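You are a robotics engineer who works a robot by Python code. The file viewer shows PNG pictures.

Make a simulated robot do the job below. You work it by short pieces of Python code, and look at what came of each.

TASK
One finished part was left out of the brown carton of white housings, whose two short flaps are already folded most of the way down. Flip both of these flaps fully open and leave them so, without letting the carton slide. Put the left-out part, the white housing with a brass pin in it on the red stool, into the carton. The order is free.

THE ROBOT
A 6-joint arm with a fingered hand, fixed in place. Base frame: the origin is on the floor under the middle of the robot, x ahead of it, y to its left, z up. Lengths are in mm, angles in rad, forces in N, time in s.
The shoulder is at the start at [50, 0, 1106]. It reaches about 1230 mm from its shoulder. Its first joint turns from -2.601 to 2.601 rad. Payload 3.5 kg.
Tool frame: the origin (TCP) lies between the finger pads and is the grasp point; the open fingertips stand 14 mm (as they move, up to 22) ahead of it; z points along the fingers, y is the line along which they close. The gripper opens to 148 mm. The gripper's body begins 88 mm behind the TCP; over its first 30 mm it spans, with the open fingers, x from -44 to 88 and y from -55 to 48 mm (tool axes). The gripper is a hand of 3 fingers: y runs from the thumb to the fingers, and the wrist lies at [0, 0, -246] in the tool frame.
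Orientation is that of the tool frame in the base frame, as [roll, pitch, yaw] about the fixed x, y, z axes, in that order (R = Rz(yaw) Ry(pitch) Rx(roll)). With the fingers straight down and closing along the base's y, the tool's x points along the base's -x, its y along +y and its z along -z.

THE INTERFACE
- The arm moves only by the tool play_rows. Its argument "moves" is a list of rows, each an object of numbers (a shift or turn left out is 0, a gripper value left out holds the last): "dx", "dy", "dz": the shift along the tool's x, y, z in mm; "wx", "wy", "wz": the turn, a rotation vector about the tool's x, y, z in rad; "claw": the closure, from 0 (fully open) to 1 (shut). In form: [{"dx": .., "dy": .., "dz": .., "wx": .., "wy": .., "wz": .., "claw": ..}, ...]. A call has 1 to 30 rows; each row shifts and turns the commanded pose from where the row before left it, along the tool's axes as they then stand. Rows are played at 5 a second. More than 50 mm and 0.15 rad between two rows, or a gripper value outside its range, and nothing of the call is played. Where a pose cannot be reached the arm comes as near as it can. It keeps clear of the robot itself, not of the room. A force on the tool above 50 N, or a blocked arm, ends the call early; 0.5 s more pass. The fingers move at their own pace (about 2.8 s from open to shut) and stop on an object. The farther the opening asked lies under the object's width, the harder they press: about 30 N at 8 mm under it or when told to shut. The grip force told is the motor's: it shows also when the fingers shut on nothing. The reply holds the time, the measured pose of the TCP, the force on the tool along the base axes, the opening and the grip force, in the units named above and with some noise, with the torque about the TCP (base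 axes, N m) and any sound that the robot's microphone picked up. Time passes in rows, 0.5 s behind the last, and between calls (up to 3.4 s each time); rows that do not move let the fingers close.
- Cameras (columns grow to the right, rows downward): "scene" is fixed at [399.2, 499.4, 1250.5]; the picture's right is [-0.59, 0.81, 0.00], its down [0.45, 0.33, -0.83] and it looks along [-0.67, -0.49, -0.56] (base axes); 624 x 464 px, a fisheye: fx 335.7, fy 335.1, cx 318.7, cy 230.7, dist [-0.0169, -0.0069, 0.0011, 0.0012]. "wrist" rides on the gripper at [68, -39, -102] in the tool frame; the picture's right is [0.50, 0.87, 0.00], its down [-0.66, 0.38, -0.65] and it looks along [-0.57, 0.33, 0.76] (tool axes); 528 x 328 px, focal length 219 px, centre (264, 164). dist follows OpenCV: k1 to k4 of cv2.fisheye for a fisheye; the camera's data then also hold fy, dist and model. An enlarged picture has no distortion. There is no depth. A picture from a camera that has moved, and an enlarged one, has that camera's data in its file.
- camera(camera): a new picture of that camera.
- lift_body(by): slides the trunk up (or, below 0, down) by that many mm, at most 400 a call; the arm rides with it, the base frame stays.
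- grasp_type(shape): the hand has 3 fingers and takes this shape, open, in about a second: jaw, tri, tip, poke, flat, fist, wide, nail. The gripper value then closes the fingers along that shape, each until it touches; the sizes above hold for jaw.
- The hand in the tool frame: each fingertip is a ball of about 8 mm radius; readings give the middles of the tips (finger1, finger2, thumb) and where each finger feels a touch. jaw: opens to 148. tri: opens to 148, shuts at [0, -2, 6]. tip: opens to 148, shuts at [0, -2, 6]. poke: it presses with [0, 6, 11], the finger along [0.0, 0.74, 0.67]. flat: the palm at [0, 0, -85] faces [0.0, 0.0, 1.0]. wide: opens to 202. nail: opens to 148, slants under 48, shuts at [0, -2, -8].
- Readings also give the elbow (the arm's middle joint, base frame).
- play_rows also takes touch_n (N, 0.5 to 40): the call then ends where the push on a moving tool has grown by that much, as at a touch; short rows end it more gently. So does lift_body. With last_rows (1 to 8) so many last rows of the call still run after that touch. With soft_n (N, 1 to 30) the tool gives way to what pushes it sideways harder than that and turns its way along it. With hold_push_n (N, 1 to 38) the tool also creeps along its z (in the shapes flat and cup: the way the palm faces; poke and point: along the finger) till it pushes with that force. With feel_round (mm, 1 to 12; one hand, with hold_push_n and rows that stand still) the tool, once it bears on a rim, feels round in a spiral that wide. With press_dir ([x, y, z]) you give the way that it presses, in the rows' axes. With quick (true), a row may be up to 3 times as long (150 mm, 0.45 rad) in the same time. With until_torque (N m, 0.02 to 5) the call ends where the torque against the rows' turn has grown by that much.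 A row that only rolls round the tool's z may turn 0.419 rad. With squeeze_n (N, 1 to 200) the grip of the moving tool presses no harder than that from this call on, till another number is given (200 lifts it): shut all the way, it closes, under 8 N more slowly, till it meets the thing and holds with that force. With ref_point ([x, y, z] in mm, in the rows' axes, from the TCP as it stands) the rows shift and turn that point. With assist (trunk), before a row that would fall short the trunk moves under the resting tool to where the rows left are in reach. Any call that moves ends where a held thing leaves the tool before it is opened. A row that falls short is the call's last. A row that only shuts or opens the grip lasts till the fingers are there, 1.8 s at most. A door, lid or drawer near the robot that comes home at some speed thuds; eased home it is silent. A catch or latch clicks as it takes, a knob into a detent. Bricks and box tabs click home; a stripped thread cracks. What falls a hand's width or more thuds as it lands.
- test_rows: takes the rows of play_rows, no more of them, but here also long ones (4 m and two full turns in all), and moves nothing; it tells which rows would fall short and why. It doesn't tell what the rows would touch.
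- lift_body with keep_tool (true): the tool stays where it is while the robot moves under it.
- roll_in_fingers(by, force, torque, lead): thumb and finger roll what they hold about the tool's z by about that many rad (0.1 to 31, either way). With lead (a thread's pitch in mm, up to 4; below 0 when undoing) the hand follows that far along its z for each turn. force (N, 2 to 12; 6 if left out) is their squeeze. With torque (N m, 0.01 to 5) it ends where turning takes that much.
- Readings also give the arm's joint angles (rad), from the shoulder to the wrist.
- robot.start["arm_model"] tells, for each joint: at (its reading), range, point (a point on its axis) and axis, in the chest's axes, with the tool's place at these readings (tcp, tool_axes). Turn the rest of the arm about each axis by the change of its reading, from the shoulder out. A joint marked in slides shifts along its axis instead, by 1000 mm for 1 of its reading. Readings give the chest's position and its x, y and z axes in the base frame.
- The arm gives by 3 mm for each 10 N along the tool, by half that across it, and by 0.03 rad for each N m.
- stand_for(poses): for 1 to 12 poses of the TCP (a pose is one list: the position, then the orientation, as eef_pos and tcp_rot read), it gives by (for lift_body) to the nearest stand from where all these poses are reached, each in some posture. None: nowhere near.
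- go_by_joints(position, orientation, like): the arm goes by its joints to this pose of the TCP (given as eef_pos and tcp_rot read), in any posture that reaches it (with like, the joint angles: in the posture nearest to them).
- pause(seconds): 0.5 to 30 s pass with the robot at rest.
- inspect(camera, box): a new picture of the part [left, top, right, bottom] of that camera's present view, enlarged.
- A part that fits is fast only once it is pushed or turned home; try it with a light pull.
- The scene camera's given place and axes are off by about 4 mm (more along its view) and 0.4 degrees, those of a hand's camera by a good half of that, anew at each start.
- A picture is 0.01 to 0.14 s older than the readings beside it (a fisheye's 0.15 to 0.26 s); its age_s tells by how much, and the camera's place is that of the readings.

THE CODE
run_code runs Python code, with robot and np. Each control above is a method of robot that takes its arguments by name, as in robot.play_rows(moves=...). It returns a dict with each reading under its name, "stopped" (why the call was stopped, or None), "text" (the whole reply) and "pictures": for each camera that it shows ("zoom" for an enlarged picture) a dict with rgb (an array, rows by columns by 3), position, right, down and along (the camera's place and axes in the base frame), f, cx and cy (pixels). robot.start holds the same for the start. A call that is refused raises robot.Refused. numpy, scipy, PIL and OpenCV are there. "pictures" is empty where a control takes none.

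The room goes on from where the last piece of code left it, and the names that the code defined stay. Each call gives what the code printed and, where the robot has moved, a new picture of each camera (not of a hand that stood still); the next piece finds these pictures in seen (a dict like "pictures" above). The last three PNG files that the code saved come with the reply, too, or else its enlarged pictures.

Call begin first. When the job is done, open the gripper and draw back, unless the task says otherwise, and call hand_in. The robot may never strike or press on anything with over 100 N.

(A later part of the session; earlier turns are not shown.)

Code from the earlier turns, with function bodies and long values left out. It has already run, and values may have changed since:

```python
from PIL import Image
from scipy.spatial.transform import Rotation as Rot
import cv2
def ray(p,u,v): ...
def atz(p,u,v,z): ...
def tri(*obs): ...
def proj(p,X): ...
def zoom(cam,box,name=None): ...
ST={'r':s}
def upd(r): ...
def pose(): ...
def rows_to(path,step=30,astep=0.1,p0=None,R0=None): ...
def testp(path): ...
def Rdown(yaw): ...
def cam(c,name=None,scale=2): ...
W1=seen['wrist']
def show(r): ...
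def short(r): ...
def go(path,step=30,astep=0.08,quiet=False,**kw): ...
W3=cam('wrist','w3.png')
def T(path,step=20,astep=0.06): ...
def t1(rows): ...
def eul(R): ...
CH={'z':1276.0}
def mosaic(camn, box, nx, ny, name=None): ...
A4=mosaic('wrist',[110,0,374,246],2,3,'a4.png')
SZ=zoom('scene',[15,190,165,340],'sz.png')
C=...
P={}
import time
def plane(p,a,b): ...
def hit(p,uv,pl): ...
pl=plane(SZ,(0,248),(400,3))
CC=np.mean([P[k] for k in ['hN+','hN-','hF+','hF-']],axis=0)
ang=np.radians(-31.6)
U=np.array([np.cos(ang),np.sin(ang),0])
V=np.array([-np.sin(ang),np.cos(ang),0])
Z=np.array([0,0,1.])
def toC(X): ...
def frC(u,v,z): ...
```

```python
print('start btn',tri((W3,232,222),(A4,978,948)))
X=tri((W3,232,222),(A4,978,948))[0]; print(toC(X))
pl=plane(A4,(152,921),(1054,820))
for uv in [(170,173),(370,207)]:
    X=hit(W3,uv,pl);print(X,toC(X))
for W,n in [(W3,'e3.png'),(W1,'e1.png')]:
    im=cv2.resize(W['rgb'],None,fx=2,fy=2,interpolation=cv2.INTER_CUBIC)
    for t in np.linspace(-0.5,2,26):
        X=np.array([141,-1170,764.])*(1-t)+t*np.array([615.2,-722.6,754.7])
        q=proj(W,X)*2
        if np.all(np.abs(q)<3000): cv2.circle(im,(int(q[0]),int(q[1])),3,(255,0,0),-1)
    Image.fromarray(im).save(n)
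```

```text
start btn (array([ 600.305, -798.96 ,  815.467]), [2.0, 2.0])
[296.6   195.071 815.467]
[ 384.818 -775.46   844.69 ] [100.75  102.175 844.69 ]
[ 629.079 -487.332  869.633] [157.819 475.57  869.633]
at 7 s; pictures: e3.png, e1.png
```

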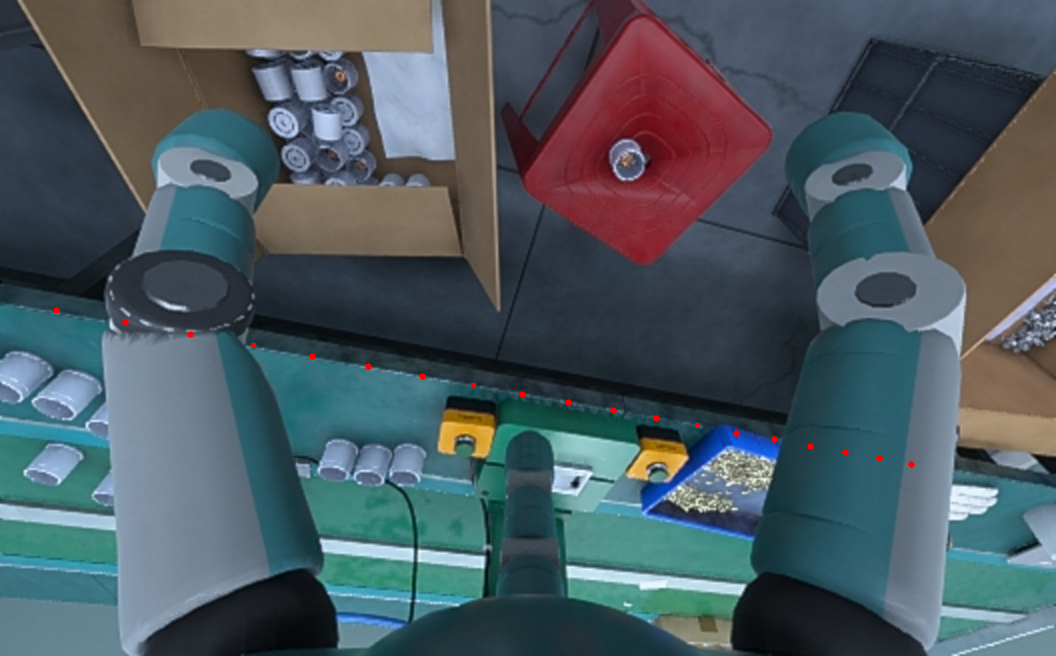

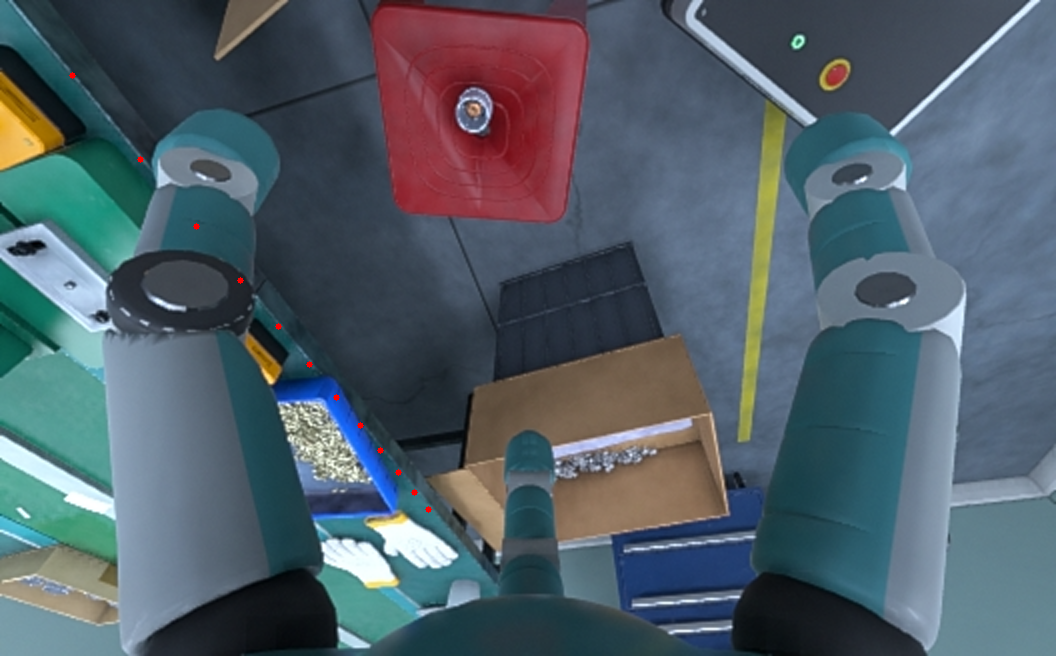

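```python
L=245.7
CMD={'W':np.array([150,-560,1276.0]),'R':Rdown(-1.5)}
def tcp(W,R): return W+R@np.array([0,0,L])
def wrows(path,step=20,astep=0.06,W0=None,R0=None):
    if W0 is None: W0,R0=CMD['W'],CMD['R']
    rows=[];poses=[]
    for W1,R1 in path:
        W1=np.array([W1[0],W1[1],W0[2]],float)
        rv=Rot.from_matrix(R0.T@R1).as_rotvec()
        n=max(1,int(np.ceil(max(np.linalg.norm(tcp(W1,R1)-tcp(W0,R0))/step,np.linalg.norm(W1-W0)/(1.5*step),np.linalg.norm(rv)/astep)-1e-9)))
        Wc,Rc=W0,R0
        for i in range(1,n+1):
            Wn=W0+(W1-W0)*i/n; Rn=R0@Rot.from_rotvec(rv*i/n).as_matrix()
            d=Rc.T@(tcp(Wn,Rn)-tcp(Wc,Rc)); w=rv/n
            rows.append(dict(dx=float(d[0]),dy=float(d[1]),dz=float(d[2]),wx=float(w[0]),wy=float(w[1]),wz=float(w[2])))
            poses.append((Wn,Rn)); Wc,Rc=Wn,Rn
        W0,R0=W1,R1
    return rows,poses
def resync():
    p,R=pose(); CMD['R']=R; W=p-R@np.array([0,0,L]); CMD['W']=W
def err():
    p,R=pose(); return np.round(p-tcp(CMD['W'],CMD['R']),1),np.round(Rot.from_matrix(R@CMD['R'].T).as_rotvec(),3)
def wgo(path,step=20,astep=0.06,claw=None,quiet=False,**kw):
    rows,poses=wrows(path,step,astep)
    if claw is not None: rows[0]['claw']=claw
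    for i in range(0,len(rows),30):
        ch=rows[i:i+30]
        t=robot.test_rows(moves=ch)['text']
        if 'every row' not in t: print('NOT PLAYED:',t); return None
        r=upd(robot.play_rows(moves=ch,**kw))
        if r['stopped'] or short(r):
            show(r); resync(); return r
        CMD['W'],CMD['R']=poses[i+len(ch)-1]
    if not quiet: show(r); print('  err',*err())
    return r
def lift(by,quiet=False,**kw):
    r=upd(robot.lift_body(by=float(by),**kw))
    if r['stopped']: show(r); resync(); return r
    CMD['W']=CMD['W']+[0,0,by]
    if not quiet: show(r); print('  err',*err())
    return r
def claw(c,n=3,**kw):
    r=upd(robot.play_rows(moves=[dict(claw=c)]+[dict()]*(n-1),**kw)); return r
def Rx(a): return Rot.from_euler('x',a).as_matrix()
RN0=np.column_stack([V,U,-Z])
TH=np.array([0,-82,L+6])
def tipsC():
    p,R=pose(); return [np.round(toC(p+R@np.array(t)),1) for t in ST['r']['fingertips']]
R=RN0@Rx(np.radians(15))
Wt=frC(-58,15,530)-R@TH; print(Wt,toC(Wt))
r=wgo([(Wt,R)],step=25,astep=0.06)
print(tipsC())
```

```text
[ 326.875 -842.164  751.9  ] [ 86.351  15.    751.9  ]
t 8.3 pos [205.0, -676.5, 1032.9] rot [-3.021, -0.024, 1.357] F [-0.6, -0.1, -0.4] T [-0.02, 0.0, 0.0] w 147.9 gf 0.0 stop None
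  q [1.312, 0.0, 0.136, 0.136, -0.096, -1.648, -1.105] trunk [-791.0, 179.0] {'out of reach, approached as far as the arm can': "row 6 (row 6: the arm can't take that pose from this posture; short by 12.0 mm and 0.035 rad)", "joints allow a turn about the tool's z of": [4.014, -1.92]}
[array([ -90. ,  172.1, 1023.7]), array([ -42.9,   38.1, 1021.1]), array([-181.5,   64.9, 1036.6])]
at 8 s; pictures: scene, wrist
```

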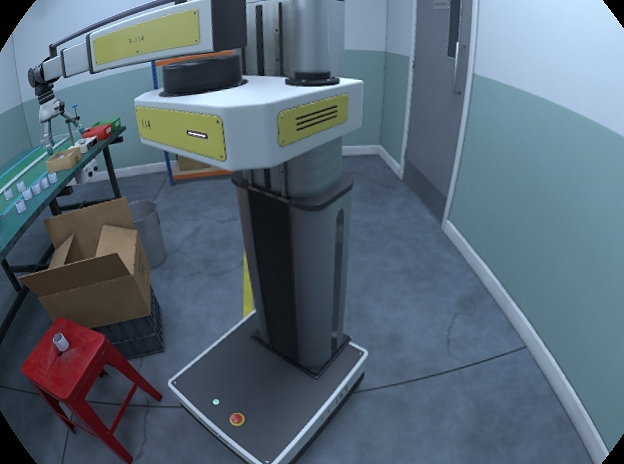

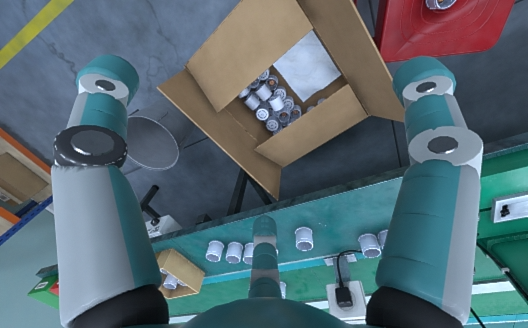

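```python
print(r['text'])
print(CMD['W'])
import re
def tt(rows):
    t=robot.test_rows(moves=rows)['text']
    if 'every row' in t: return 'ok'
    m=re.search(r'row ([\d, ]+) \(.*short by ([\d.]+) mm',t); return m.group(1)+'/'+m.group(2) if m else t[:100]
for st in [(25,0.06),(12,0.03),(48,0.14)]:
    rows,_=wrows([(Wt,R)],*st)
    out=[]
    for off in [-3,-2,-1.5,-1,-0.5,0,0,0,0.5,1,1.5,2,3]:
        rr=[dict(x) for x in rows]; d=CMD['R'].T@np.array([0,0,off])
        for k,a in zip(['dx','dy','dz'],d): rr[0][k]+=float(a)
        out.append((off,tt(rr)))
    print(len(rows),out)
```

```text
clock: 8.3
eef_pos: [205.0, -676.5, 1032.9]
tcp_rot: [-3.021, -0.024, 1.357]
force: [-0.6, -0.1, -0.4]
ft_torque: [-0.02, 0.0, 0.0]
grip_width: 147.9
grip_force: 0.0
shape: jaw
fingertips: [[70.4, 40.9, 6.0], [-71.7, 40.9, 5.2], [-0.1, -81.8, 6.2]]
joint angles: [1.312, 0.0, 0.136, 0.136, -0.096, -1.648, -1.105]
elbow: [203.3, -593.4, 1274.5]
out of reach, approached as far as the arm can: row 6 (row 6: the arm can't take that pose from this posture; short by 12.0 mm and 0.035 rad)
joints allow a turn about the tool's z of: [4.014, -1.92]
trunk travel left (down, up): [-791.0, 179.0]
chest position: [0.1, -1.4, 1277.5]
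chest axes: [[1.0, 0.0, 0.0001], [0.0, 1.0, -0.0001], [-0.0001, 0.0001, 1.0]]
[ 232.643 -688.491 1276.745]
7 [(-3, 'ok'), (-2, 'ok'), (-1.5, 'ok'), (-1, 'ok'), (-0.5, 'ok'), (0, 'ok'), (0, 'ok'), (0, 'ok'), (0.5, '2/11.0'), (1, '2/22.0'), (1.5, '1/11.0'), (2, '1/11.0'), (3, '1/12.0')]
13 [(-3, 'ok'), (-2, 'ok'), (-1.5, 'ok'), (-1, 'ok'), (-0.5, '13/12.0'), (0, '8/12.0'), (0, '8/12.0'), (0, '8/12.0'), (0.5, '4/11.0'), (1, '2, 13/12.0'), (1.5, '1, 13/7.0'), (2, '1, 13/8.0'), (3, '1, 12/10.0')]
4 [(-3, 'ok'), (-2, 'ok'), (-1.5, 'ok'), (-1, 'ok'), (-0.5, 'ok'), (0, '2/13.0'), (0, '2/13.0'), (0, '2/13.0'), (0.5, '2/25.0'), (1, '1/10.0'), (1.5, '1/10.0'), (2, '1/19.0'), (3, '1/20.0')]
at 8 s; pictures: scene, wrist
```

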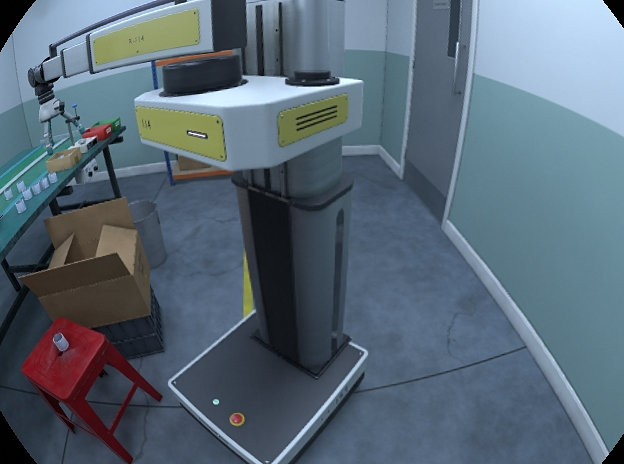

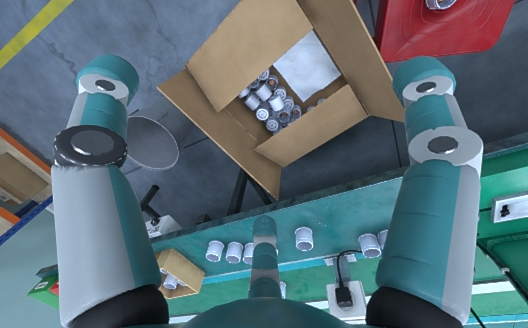

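```python
KEY='fingertips at the last pose, as now bent (base frame)'
def ft(rows): return np.array(robot.test_rows(moves=rows)[KEY],float)
def cmdpose():
    D=1900.
    a=ft([dict(dx=D)]).mean(0);b=ft([dict(dx=-D)]).mean(0);c=ft([dict(dy=D)]).mean(0);d=ft([dict(dy=-D)]).mean(0)
    x=(a-b)/(2*D);y=(c-d)/(2*D)
    M=np.column_stack([x,y,np.cross(x,y)]);u,_,vt=np.linalg.svd(M);Rm=u@vt
    p=(a+b+c+d)/4-Rm@np.mean(ST['r']['fingertips'],axis=0)
    return p,Rm
t0=time.time();p,Rm=cmdpose();print(time.time()-t0)
print(p,eul(Rm),'W',p-Rm[:,2]*L); print(pose()[0],eul(pose()[1]))
m=np.mean(ST['r']['fingertips'],axis=0)
f=ft([dict(dx=1000,wy=0.5)]).mean(0)
R2=Rm@Rot.from_rotvec([0,0.5,0]).as_matrix()
print(f,'shift first',p+Rm[:,0]*1000+R2@m,'turn first',p+R2[:,0]*1000+R2@m)
```

```text
Traceback (most recent call last):
  File "code17", line 11, in <module>
    t0=time.time();p,Rm=cmdpose();print(time.time()-t0)
                        ~~~~~~~^^
  File "code17", line 6, in cmdpose
    a=ft([dict(dx=D)]).mean(0);b=ft([dict(dx=-D)]).mean(0);c=ft([dict(dy=D)]).mean(0);d=ft([dict(dy=-D)]).mean(0)
      ~~^^^^^^^^^^^^^^
  File "code17", line 3, in ft
    def ft(rows): return np.array(robot.test_rows(moves=rows)[KEY],float)
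                                  ~~~~~~~~~~~~~~~^^^^^^^^^^^^
Refused: 1900.0 is not a number from -1500 to 1500
at 8 s; pictures: none, as the robot has not moved
```

```python
def cmdpose(D=1200.):
    a=ft([dict(dx=D)]).mean(0);b=ft([dict(dx=-D)]).mean(0);c=ft([dict(dy=D)]).mean(0);d=ft([dict(dy=-D)]).mean(0)
    x=(a-b)/(2*D);y=(c-d)/(2*D)
    M=np.column_stack([x,y,np.cross(x,y)]);u,_,vt=np.linalg.svd(M);Rm=u@vt
    p=(a+b+c+d)/4-Rm@np.mean(ST['r']['fingertips'],axis=0)
    return p,Rm
t0=time.time();p,Rm=cmdpose();print(time.time()-t0)
print(p,eul(Rm),'W',p-Rm[:,2]*L); print(pose()[0],eul(pose()[1]))
m=np.mean(ST['r']['fingertips'],axis=0)
f=ft([dict(dx=1000,wy=0.5)]).mean(0)
R2=Rm@Rot.from_rotvec([0,0.5,0]).as_matrix()
print(f,'shift first',p+Rm[:,0]*1000+R2@m,'turn first',p+R2[:,0]*1000+R2@m)
```

```text
2.5364134311676025
[ 203.332 -677.889 1034.767] [-3.0222453541841032, -0.020426393207872096, 1.3568951878663398] W [ 230.862 -688.968 1278.668]
[ 205.  -676.5 1032.9] [-3.0209999999999995, -0.02400000000000002, 1.3569999999999998]
[ 415.333  302.    1050.333] shift first [ 415.47   301.674 1049.966] turn first [ 443.207  160.453 1523.381]
at 8 s; pictures: scene, wrist
```

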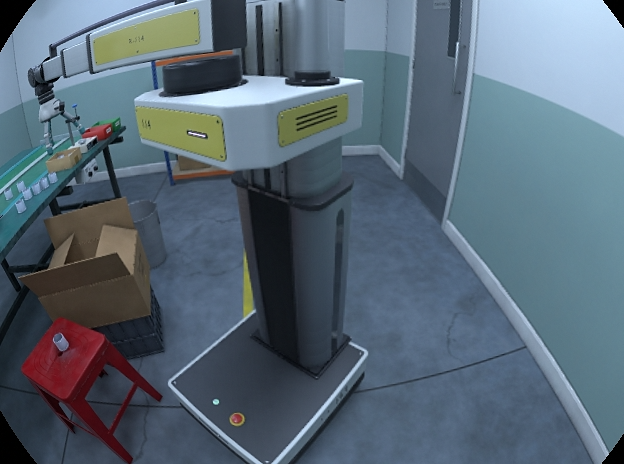

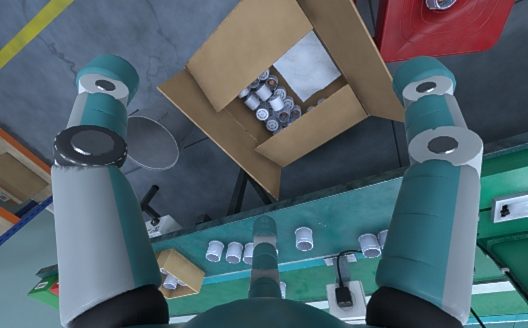

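```python
CH['z']=1276.2
def resync():
    p,Rm=cmdpose(); CMD['R']=Rm; CMD['W']=p-Rm[:,2]*L
def wrows(path,step=20,astep=0.06):
    W0,R0=CMD['W'],CMD['R']
    rows=[];poses=[]; Wc,Rc=W0,R0
    W0=np.array([W0[0],W0[1],CH['z']])
    for W1,R1 in path:
        W1=np.array([W1[0],W1[1],CH['z']],float)
        rv=Rot.from_matrix(R0.T@R1).as_rotvec()
        n=max(1,int(np.ceil(max(np.linalg.norm(tcp(W1,R1)-tcp(W0,R0))/step,np.linalg.norm(W1-W0)/(1.5*step),np.linalg.norm(rv)/astep)-1e-9)))
        for i in range(1,n+1):
            Wn=W0+(W1-W0)*i/n; Rn=R0@Rot.from_rotvec(rv*i/n).as_matrix()
            d=Rc.T@(tcp(Wn,Rn)-tcp(Wc,Rc)); w=rv/n
            rows.append(dict(dx=float(d[0]),dy=float(d[1]),dz=float(d[2]),wx=float(w[0]),wy=float(w[1]),wz=float(w[2])))
            poses.append((Wn,Rn)); Wc,Rc=Wn,Rn
        W0,R0=W1,R1
    return rows,poses
def wgo(path,step=20,astep=0.06,claw=None,quiet=False,**kw):
    resync()
    rows,poses=wrows(path,step,astep)
    if claw is not None: rows[0]['claw']=claw
    for i in range(0,len(rows),30):
        ch=rows[i:i+30]
        t=robot.test_rows(moves=ch)['text']
        if 'every row' not in t: print('NOT PLAYED:',t); return None
        r=upd(robot.play_rows(moves=ch,**kw))
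        if r['stopped'] or short(r):
            show(r); resync(); return r
        CMD['W'],CMD['R']=poses[i+len(ch)-1]
    if not quiet: show(r); print('  err',*err())
    return r
def lift(by,quiet=False,**kw):
    z0=ST['r']['trunk travel left (down, up)'][0]
    r=upd(robot.lift_body(by=float(by),**kw))
    if r['stopped']:
        CH['z']+=z0-r['trunk travel left (down, up)'][0]; show(r); resync(); return r
    CMD['W']=CMD['W']+[0,0,by]; CH['z']+=by
    if not quiet: show(r); print('  err',*err())
    return r
r=wgo([(Wt,R)],step=25,astep=0.06)
print(tipsC()); print(CMD['W'],eul(CMD['R'])); resync(); print(CMD['W'],eul(CMD['R']))
```

```text
t 10.2 pos [271.6, -808.9, 1039.8] rot [-2.879, 0.0, 1.022] F [-0.7, 0.4, -0.9] T [-0.05, -0.02, 0.03] w 147.9 gf 0.0 stop None
  q [1.253, 0.0, 0.223, 0.223, -0.173, -1.77, -0.723] trunk [-791.0, 179.0] {"joints allow a turn about the tool's z of": [3.665, -2.269]}
  err [-1.1 -0.1  0.9] [0.    0.001 0.003]
[array([  59.6,   84.9, 1023.4]), array([  60.2,  -57.2, 1024.2]), array([ -58.8,   14. , 1055. ])]
[ 326.875 -842.164 1276.2  ] [-2.8797932657906435, 0.0, 1.0192722831646885]
[ 327.074 -842.306 1276.177] [-2.879753129694754, 0.00045238683201587193, 1.0189533975168739]
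at 10 s; pictures: scene, wrist
```

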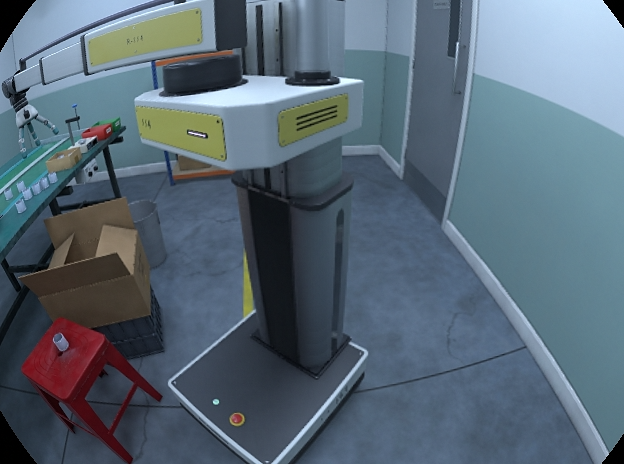

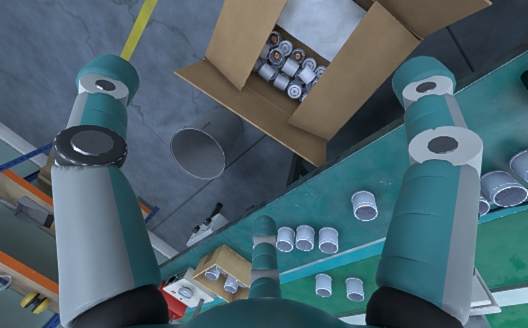

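```python
BE=[np.array([141,-1170,760.]),np.array([615.2,-722.6,760.])]
def flap_pts(sign,th,Lf=163):
    th=np.radians(th); u=sign*(227.3-Lf*np.cos(th)); z=494+Lf*np.sin(th)
    return [frC(sign*227.3,-160,494),frC(u,-160,z),frC(u,160,z),frC(sign*227.3,160,494)]
def overlay(p,name,thN=24,thF=24,scale=2,extra=[]):
    im=cv2.resize(p['rgb'],None,fx=scale,fy=scale,interpolation=cv2.INTER_CUBIC) if scale!=1 else p['rgb'].copy()
    def seg(a,b,col):
        for t in np.linspace(0,1,25):
            X=a*(1-t)+b*t
            if (X-p['position'])@p['along']<20: continue
            q=(proj(p,X)+0.5)*scale-0.5
            if np.all(np.abs(q)<4000): cv2.circle(im,(int(round(q[0])),int(round(q[1]))),1,col,-1)
    h=[P[k] for k in ['hN+','hF+','hF-','hN-']]
    for i in range(4): seg(h[i],h[(i+1)%4],(255,0,0))
    for sg,th in [(-1,thN),(1,thF)]:
        f=flap_pts(sg,th)
        for i in range(3): seg(f[i],f[i+1],(0,255,0))
    seg(P['L+N'],P['L+F'],(255,255,0));seg(P['L-N'],P['L-F'],(255,255,0));seg(BE[0],BE[1],(255,0,255))
    for a,b in extra: seg(a,b,(0,255,255))
    Image.fromarray(im).save(name)
W5=cam('wrist'); overlay(W5,'o5.png')
r=lift(-280)
W6=cam('wrist'); overlay(W6,'o6.png'); print(tipsC())
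```

```text
t 13.8 pos [272.0, -809.5, 758.1] rot [-2.88, 0.003, 1.025] F [-0.3, 0.2, 0.4] T [-0.01, -0.04, -0.01] w 147.9 gf 0.0 stop None
  q [1.253, 0.0, 0.223, 0.223, -0.173, -1.768, -0.724] trunk [-511.0, 459.0] {}
  err [-0.9 -0.4 -0.8] [-0.002  0.001  0.006]
[array([ 60. ,  84.6, 741.5]), array([ 61.1, -57.5, 742.7]), array([-58.1,  13.6, 773.3])]
at 14 s; pictures: scene, wrist, o5.png, o6.png
```

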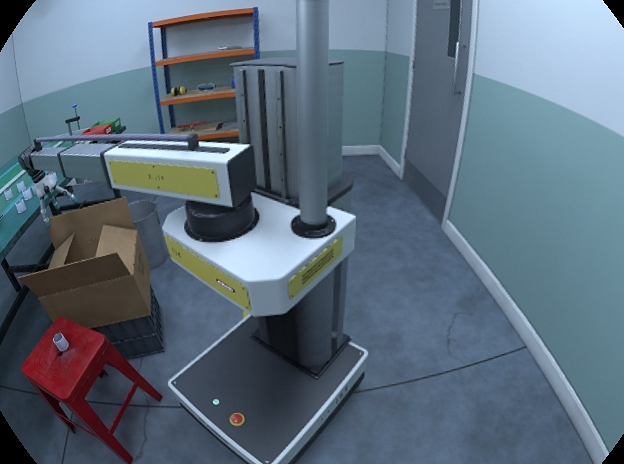

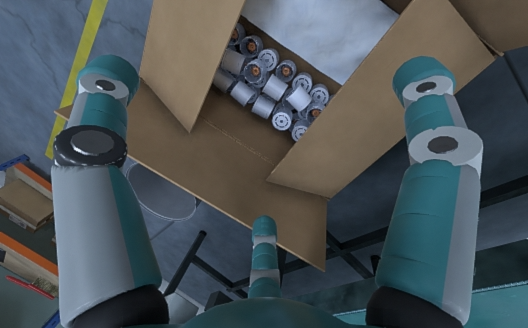

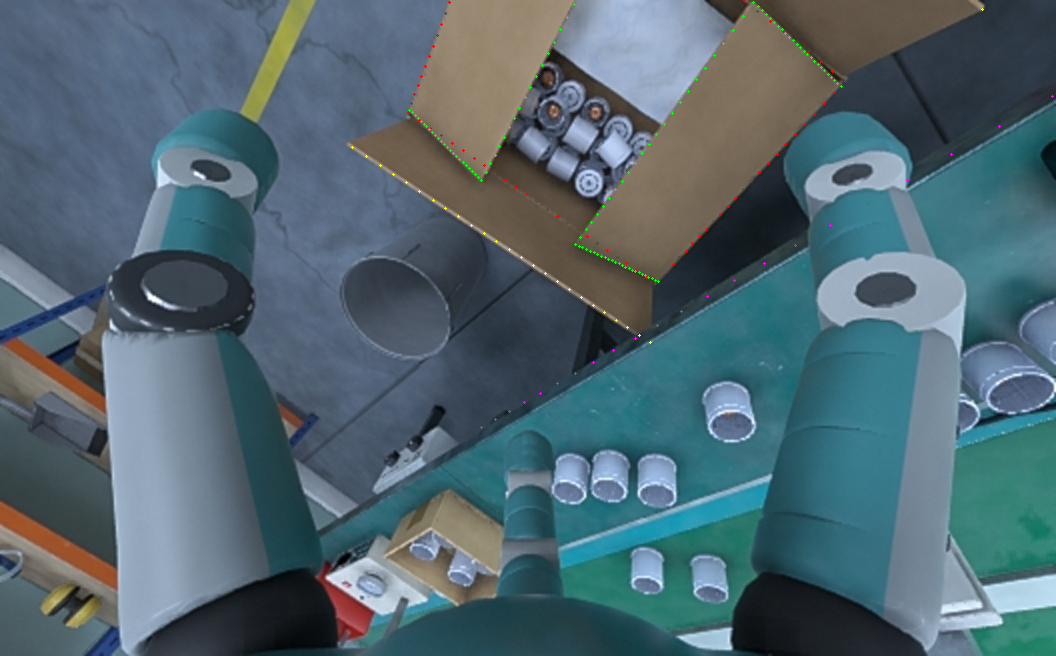

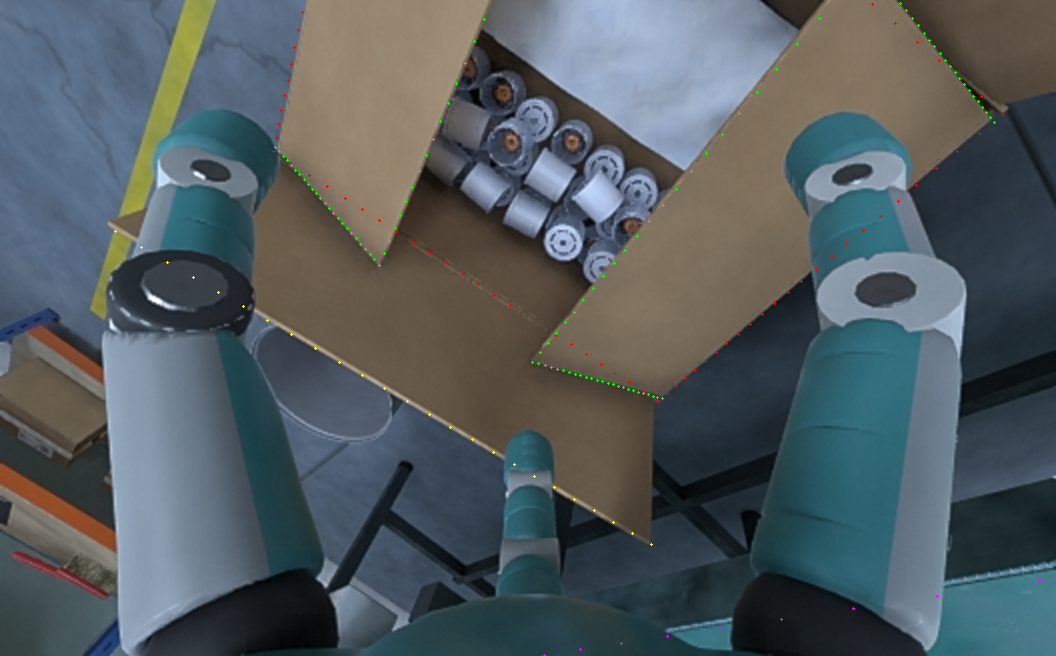

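```python
def h2(u,v): return ((u+0.5)/2-0.5,(v+0.5)/2-0.5)
pl=plane(W6,h2(668,631),h2(1056,560))
for uv in [(400,488),(640,347),(915,190)]:
    X=hit(W5,h2(*uv),pl);print('top',X,toC(X))
pl=plane(SZ,(0,248),(400,3))
for uv in [(400,488),(640,347),(915,190)]:
    X=hit(W5,h2(*uv),pl);print('top/scene',X,toC(X))
pl=plane(W6,h2(690,580),h2(1056,490))
pl2=plane(SZ,(0,280),(340,58))
for uv in [(690,580),(1056,490)]:
    X=hit(W6,h2(*uv),pl2);print('low/scene',X,toC(X))
B6=mosaic('wrist',[264,0,528,328],2,4,'b6.png')
zz=zoom('scene',[0,130,130,260],'z2.png')
```

```text
top [  -10.09  -1346.072   755.041] [  63.389 -590.757  755.041]
top [  326.459 -1020.735   748.289] [ 179.565 -137.312  748.289]
top [ 514.294 -845.994  741.865] [247.987 109.943 741.865]
top/scene [   -9.272 -1344.484   756.08 ] [  63.254 -588.976  756.08 ]
top/scene [  326.14  -1017.584   752.876] [ 177.642 -134.796  752.876]
top/scene [ 510.551 -844.271  748.903] [243.896 109.448 748.903]
low/scene [  357.701 -1012.323   714.142] [ 201.767 -113.778  714.142]
low/scene [ 471.944 -893.915  715.321] [237.027  46.936 715.321]
at 14 s; pictures: b6.png, z2.png
```

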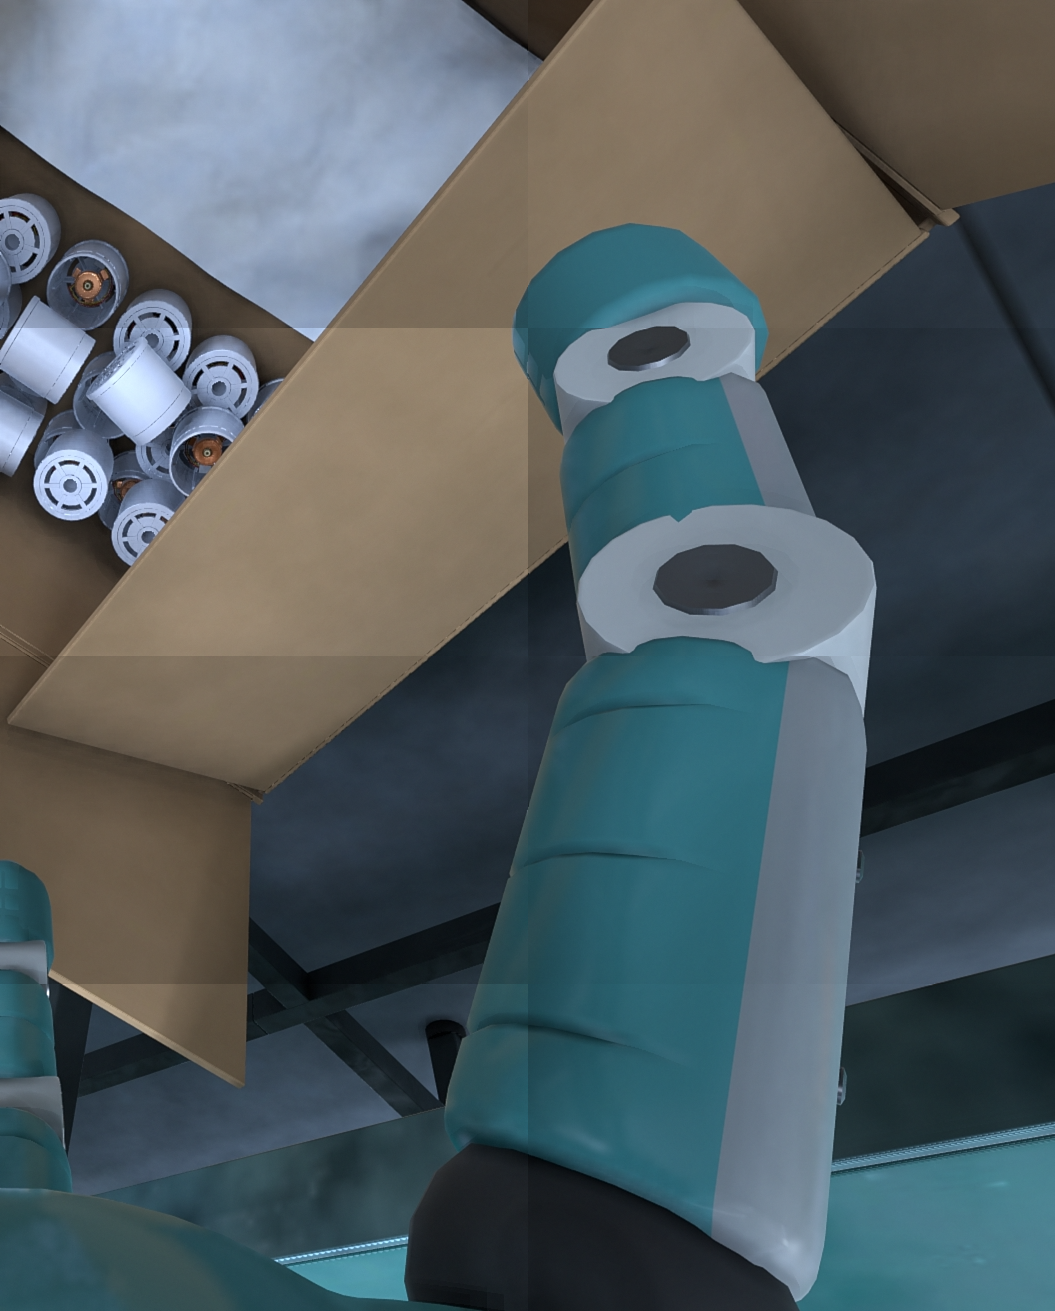

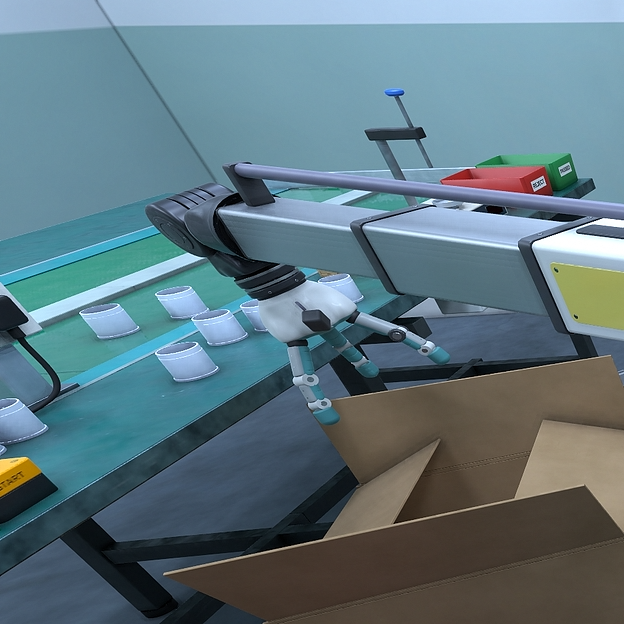

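```python
BE=[frC(215-0.27*500,-500,750),frC(215+0.27*500,500,750)]
q=ST['r']['joint angles']; A=np.array([np.cos(-q[0]),np.sin(-q[0]),0]); Wc=CMD['W']
overlay(zz,'z2.png',scale=2,extra=[(Wc,Wc+A*50),(Wc,Wc+Z*50),(Wc-A*150-Z*50,Wc-A*150+Z*50),(Wc-A*300-Z*50,Wc-A*300+Z*50),(Wc-A*500-Z*50,Wc-A*500+Z*50),(Wc,tcp(Wc,CMD['R']))])
r=claw(0.12); print(r['fingertips'],r['grip_width'])
r=lift(-160); print(tipsC())
W7=cam('wrist'); overlay(W7,'o7.png')
z3=zoom('scene',[10,170,130,290],'z3.png')
```

```text
[[63.2, 36.9, 6.7], [-63.1, 37.4, 6.7], [-0.1, -73.7, 5.5]] 128.8
t 17.8 pos [272.1, -808.5, 599.5] rot [-2.88, 0.003, 1.025] F [-0.2, -0.7, 0.2] T [-0.02, -0.03, 0.01] w 128.8 gf 0.0 stop None
  q [1.253, 0.0, 0.223, 0.223, -0.173, -1.768, -0.724] trunk [-351.0, 619.0] {}
  err [-0.8  0.6  0.6] [-0.002  0.001  0.006]
[array([ 55.6,  78.3, 583.3]), array([ 56.8, -48. , 583.5]), array([-50.6,  14.5, 613.2])]
at 18 s; pictures: scene, wrist, z2.png, o7.png, z3.png
```

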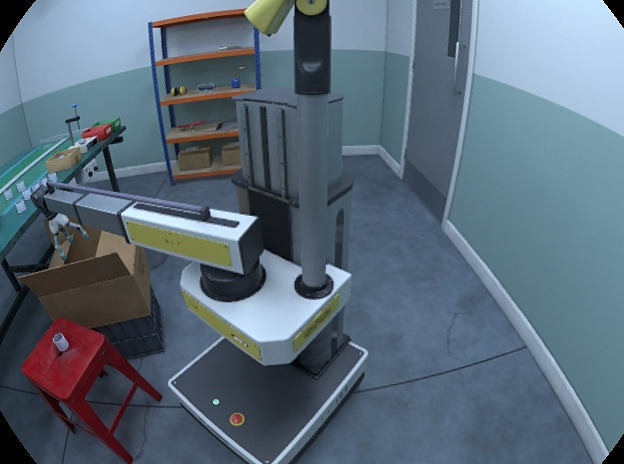

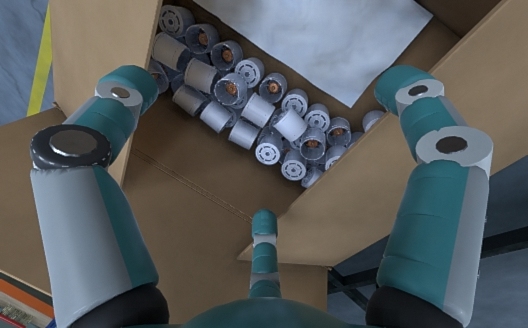

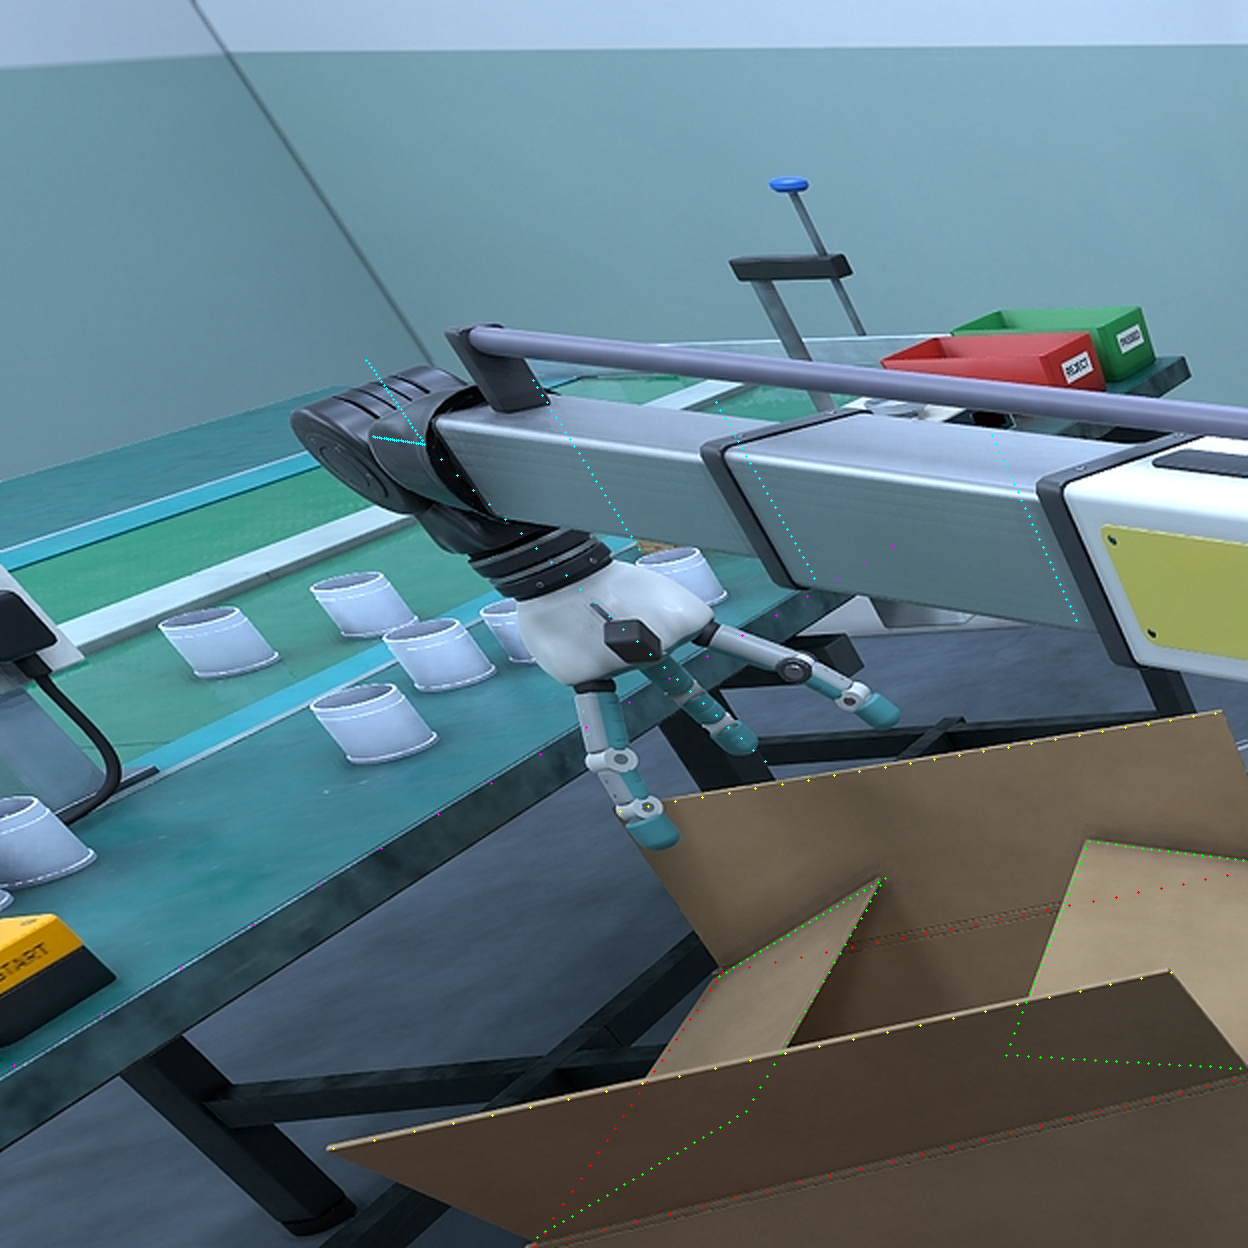

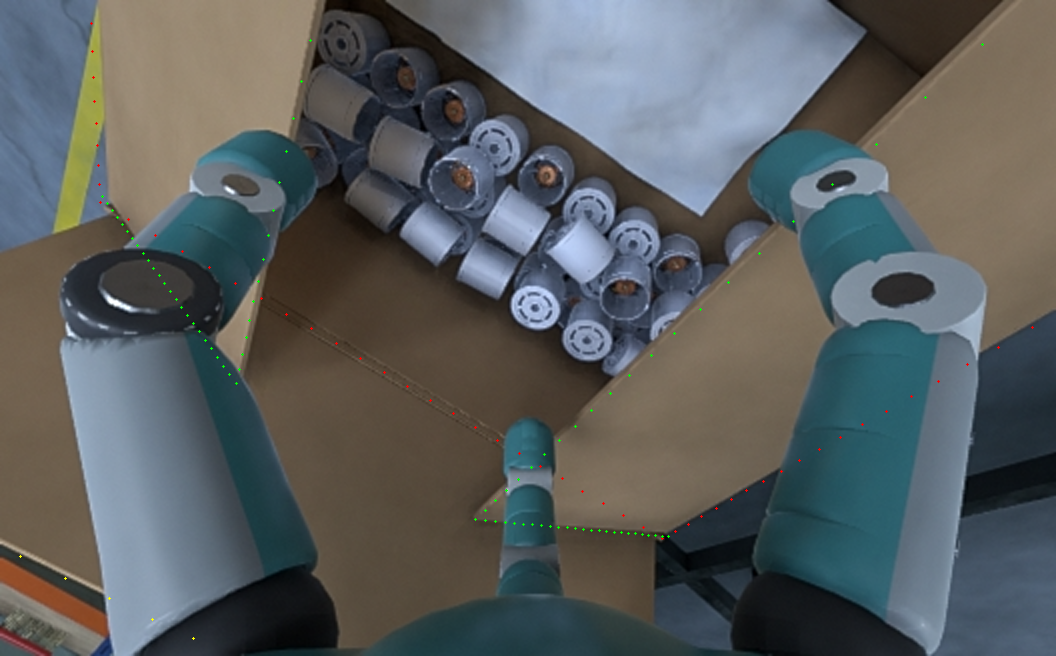

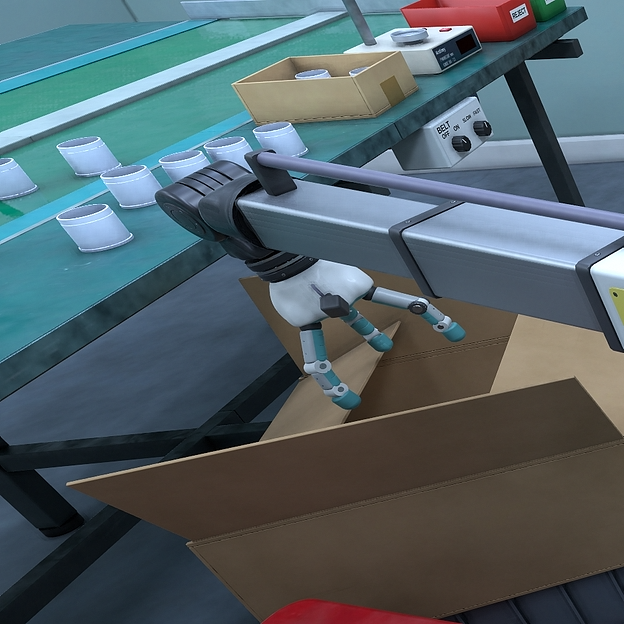

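```python
r=lift(-84,touch_n=3); print(tipsC()); print(CH)
W8=cam('wrist'); overlay(W8,'o8.png')
z3=zoom('scene',[10,190,150,330]); overlay(z3,'z3.png',scale=1.5)
```

```text
t 22.4 pos [270.7, -809.2, 530.8] rot [-2.883, 0.0, 1.028] F [-1.3, -0.1, -0.6] T [-0.04, -0.07, 0.09] w 129.2 gf 0.1 stop the force on the tool changed by as much as was asked; the commanded pose is now the measured one
  q [1.255, 0.0, 0.223, 0.223, -0.171, -1.766, -0.73] trunk [-285.0, 685.0] {'touch': [[61.9, 43.8, -32.8], None, None]}
[array([ 53.5,  76. , 515.7]), array([ 55.8, -49.1, 515.6]), array([-51.4,  12.9, 544.3])]
{'z': 770.2}
at 22 s; pictures: scene, wrist, o8.png, z3.png
```

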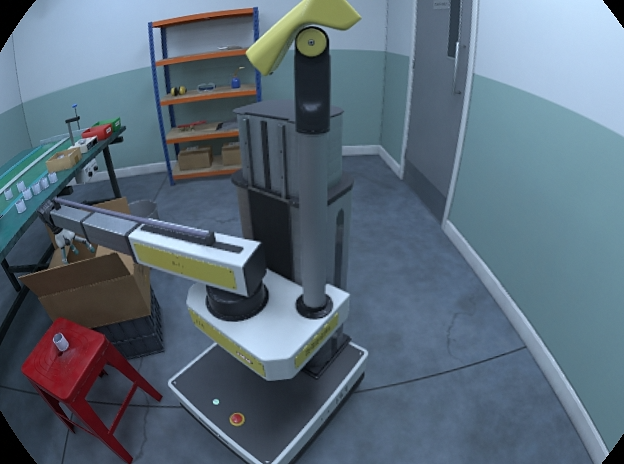

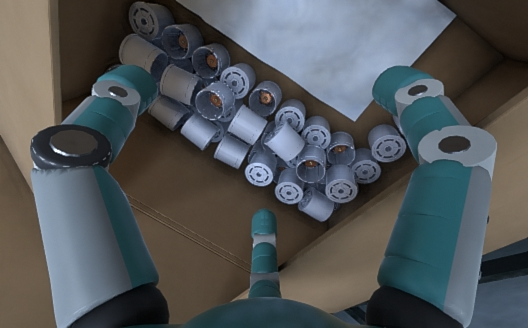

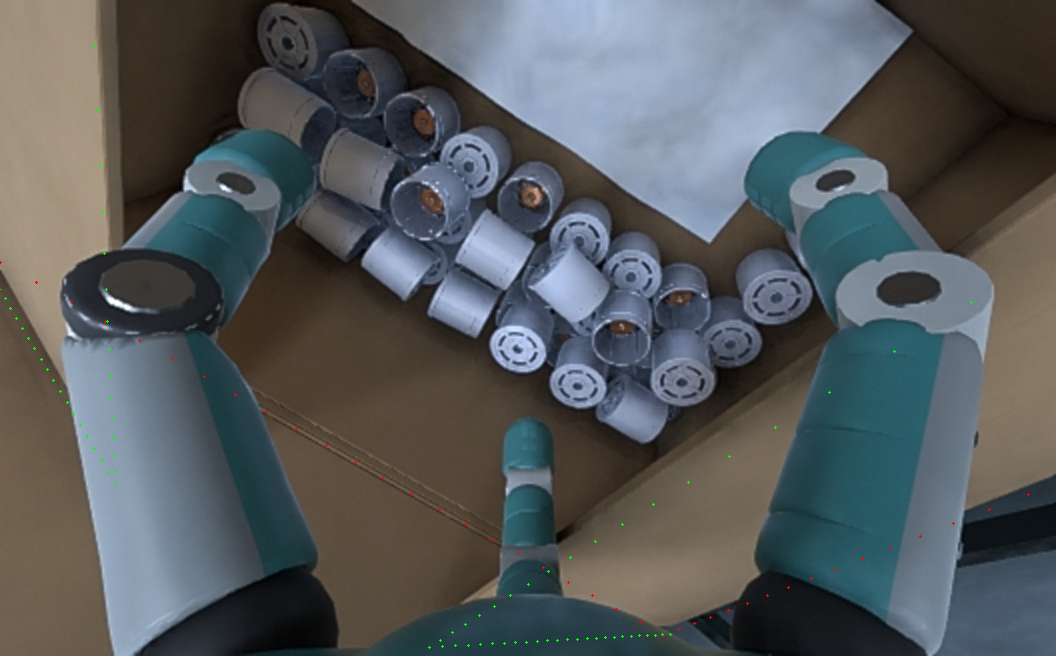

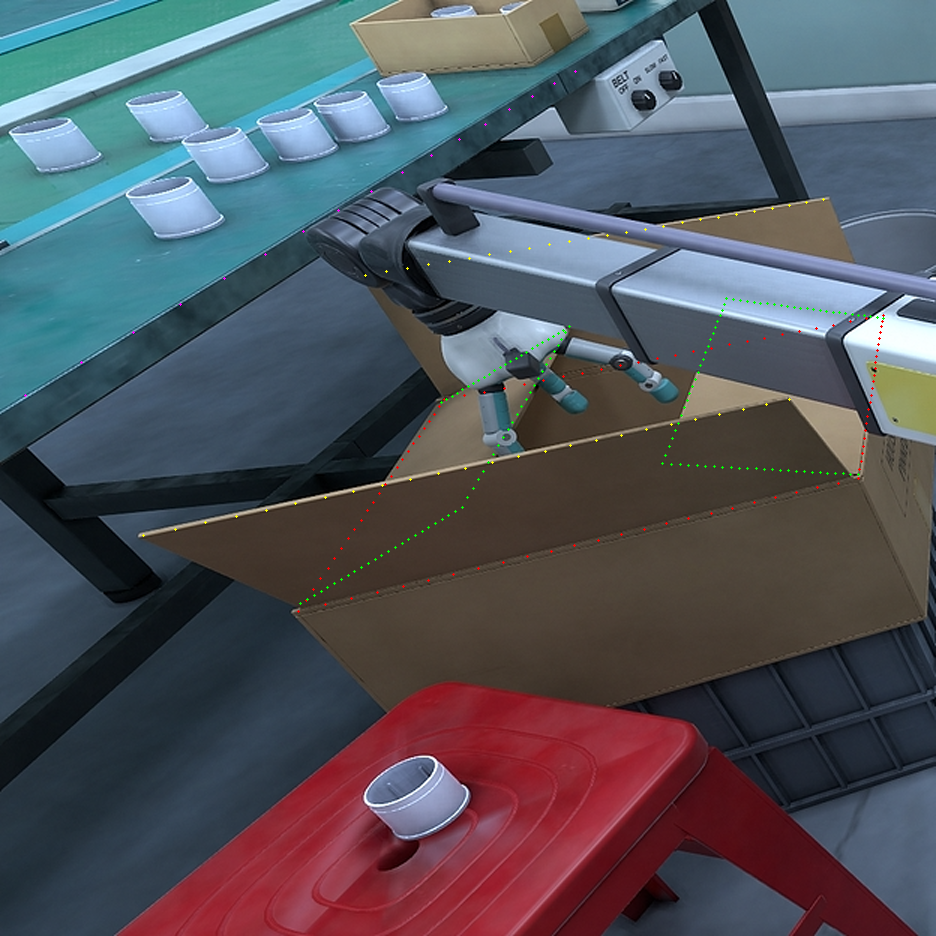

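```python
print(CMD['W'],ST['r']['chest position'])
def zcal():
    resync(); ok=[]
    for off in np.arange(-5,5.1,1):
        d=CMD['R'].T@(np.array([0,0,off])); e=CMD['R'].T@(-U*30)
        t=tt([dict(dx=d[0]+e[0],dy=d[1]+e[1],dz=d[2]+e[2]),dict(dx=e[0],dy=e[1],dz=e[2])])
        if t=='ok': ok.append(off)
    print('ok offsets',ok,'W',CMD['W']); return CMD['W'][2]+np.mean(ok)
print(zcal())
```

```text
[ 325.668 -841.872  769.569] [0.2, -0.9, 768.4]
ok offsets [np.float64(-3.0), np.float64(-2.0), np.float64(-1.0), np.float64(0.0), np.float64(1.0)] W [ 325.668 -841.872  769.569]
768.5687517883101
at 22 s; pictures: scene, wrist
```

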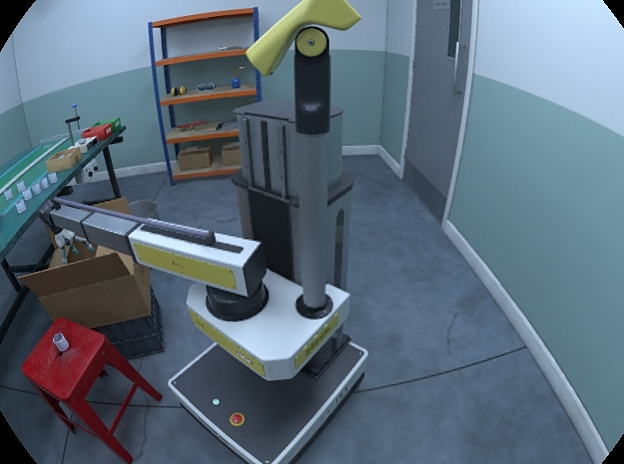

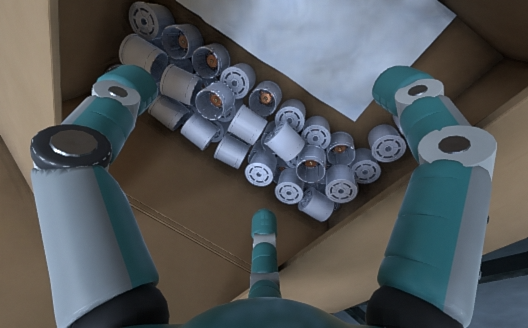

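```python
CH['z']=768.5
def zcal(dirn=None):
    resync(); ok=[]
    if dirn is None:
        dirn=np.array([50,0,0])-CMD['W']; dirn[2]=0; dirn/=np.linalg.norm(dirn)
    for off in np.arange(-6,6.1,1):
        d=CMD['R'].T@(np.array([0,0,off])); e=CMD['R'].T@(dirn*30)
        t=tt([dict(dx=d[0]+e[0],dy=d[1]+e[1],dz=d[2]+e[2]),dict(dx=e[0],dy=e[1],dz=e[2])])
        if t=='ok': ok.append(float(off))
    CH['z']=CMD['W'][2]+np.mean(ok); print('zcal',ok,CH['z'])
def lift(by,quiet=False,**kw):
    r=upd(robot.lift_body(by=float(by),**kw))
    if r['stopped']:
        show(r); zcal(); return r
    CMD['W']=CMD['W']+[0,0,by]; CH['z']+=by
    if not quiet: show(r); print('  err',*err())
    return r
RN=RN0@Rx(np.radians(15))
r=wgo([(Wt-U*13,RN)],step=7); print(tipsC())
r=lift(-18,touch_n=3); print(tipsC())
if not r['stopped']:
    r=wgo([(Wt-U*30,RN)],step=6,touch_n=3); print(tipsC())
    r=claw(0.0); show(r); print(tipsC())
W9=cam('wrist'); overlay(W9,'o9.png')
z3=zoom('scene',[10,190,150,330]); overlay(z3,'z3.png',scale=1.5)
```

```text
t 23.1 pos [262.5, -801.2, 532.5] rot [-2.883, 0.0, 1.018] F [0.5, 0.4, 0.6] T [0.03, 0.0, -0.01] w 130.2 gf 0.0 stop None
  q [1.264, 0.0, 0.218, 0.218, -0.169, -1.766, -0.728] trunk [-285.0, 685.0] {"joints allow a turn about the tool's z of": [3.665, -2.269]}
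  err [0.9 0.8 1.3] [-0.002 -0.003 -0.001]
[array([ 44.9,  80.2, 517.3]), array([ 44. , -46.9, 517.3]), array([-62.6,  16.2, 546. ])]
t 24.8 pos [260.8, -802.8, 513.7] rot [-2.883, 0.0, 1.018] F [-0.4, -0.1, 0.1] T [0.02, 0.0, 0.0] w 130.2 gf 0.0 stop None
  q [1.264, 0.0, 0.218, 0.218, -0.171, -1.766, -0.728] trunk [-267.0, 703.0] {}
  err [-0.8 -0.8  0.5] [-0.002 -0.003 -0.001]
[array([ 44.3,  78. , 498.5]), array([ 43.4, -49.1, 498.5]), array([-63.2,  13.9, 527.2])]
t 26.1 pos [248.4, -792.3, 513.9] rot [-2.883, 0.0, 1.018] F [0.4, -0.2, -0.2] T [0.0, 0.02, -0.02] w 130.2 gf 0.0 stop None
  q [1.276, 0.0, 0.211, 0.211, -0.173, -1.765, -0.74] trunk [-267.0, 703.0] {"joints allow a turn about the tool's z of": [3.665, -2.269]}
  err [1.2 0.8 0.7] [-0.002 -0.003 -0.001]
[array([ 28.2,  80.4, 498.7]), array([ 27.3, -46.7, 498.7]), array([-79.3,  16.3, 527.4])]
t 27.7 pos [248.4, -792.3, 513.9] rot [-2.883, 0.0, 1.018] F [0.8, -0.5, -0.4] T [0.02, -0.01, -0.01] w 146.8 gf 0.1 stop None
  q [1.276, 0.0, 0.211, 0.211, -0.173, -1.765, -0.74] trunk [-267.0, 703.0] {'mean force': [0.23, -0.25, -0.04], "joints allow a turn about the tool's z of": [3.665, -2.269]}
[array([ 31.3,  87.9, 497.7]), array([ 31.1, -55.1, 497.1]), array([-87.4,  16.9, 528.9])]
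at 28 s; pictures: scene, wrist, o9.png, z3.png
```

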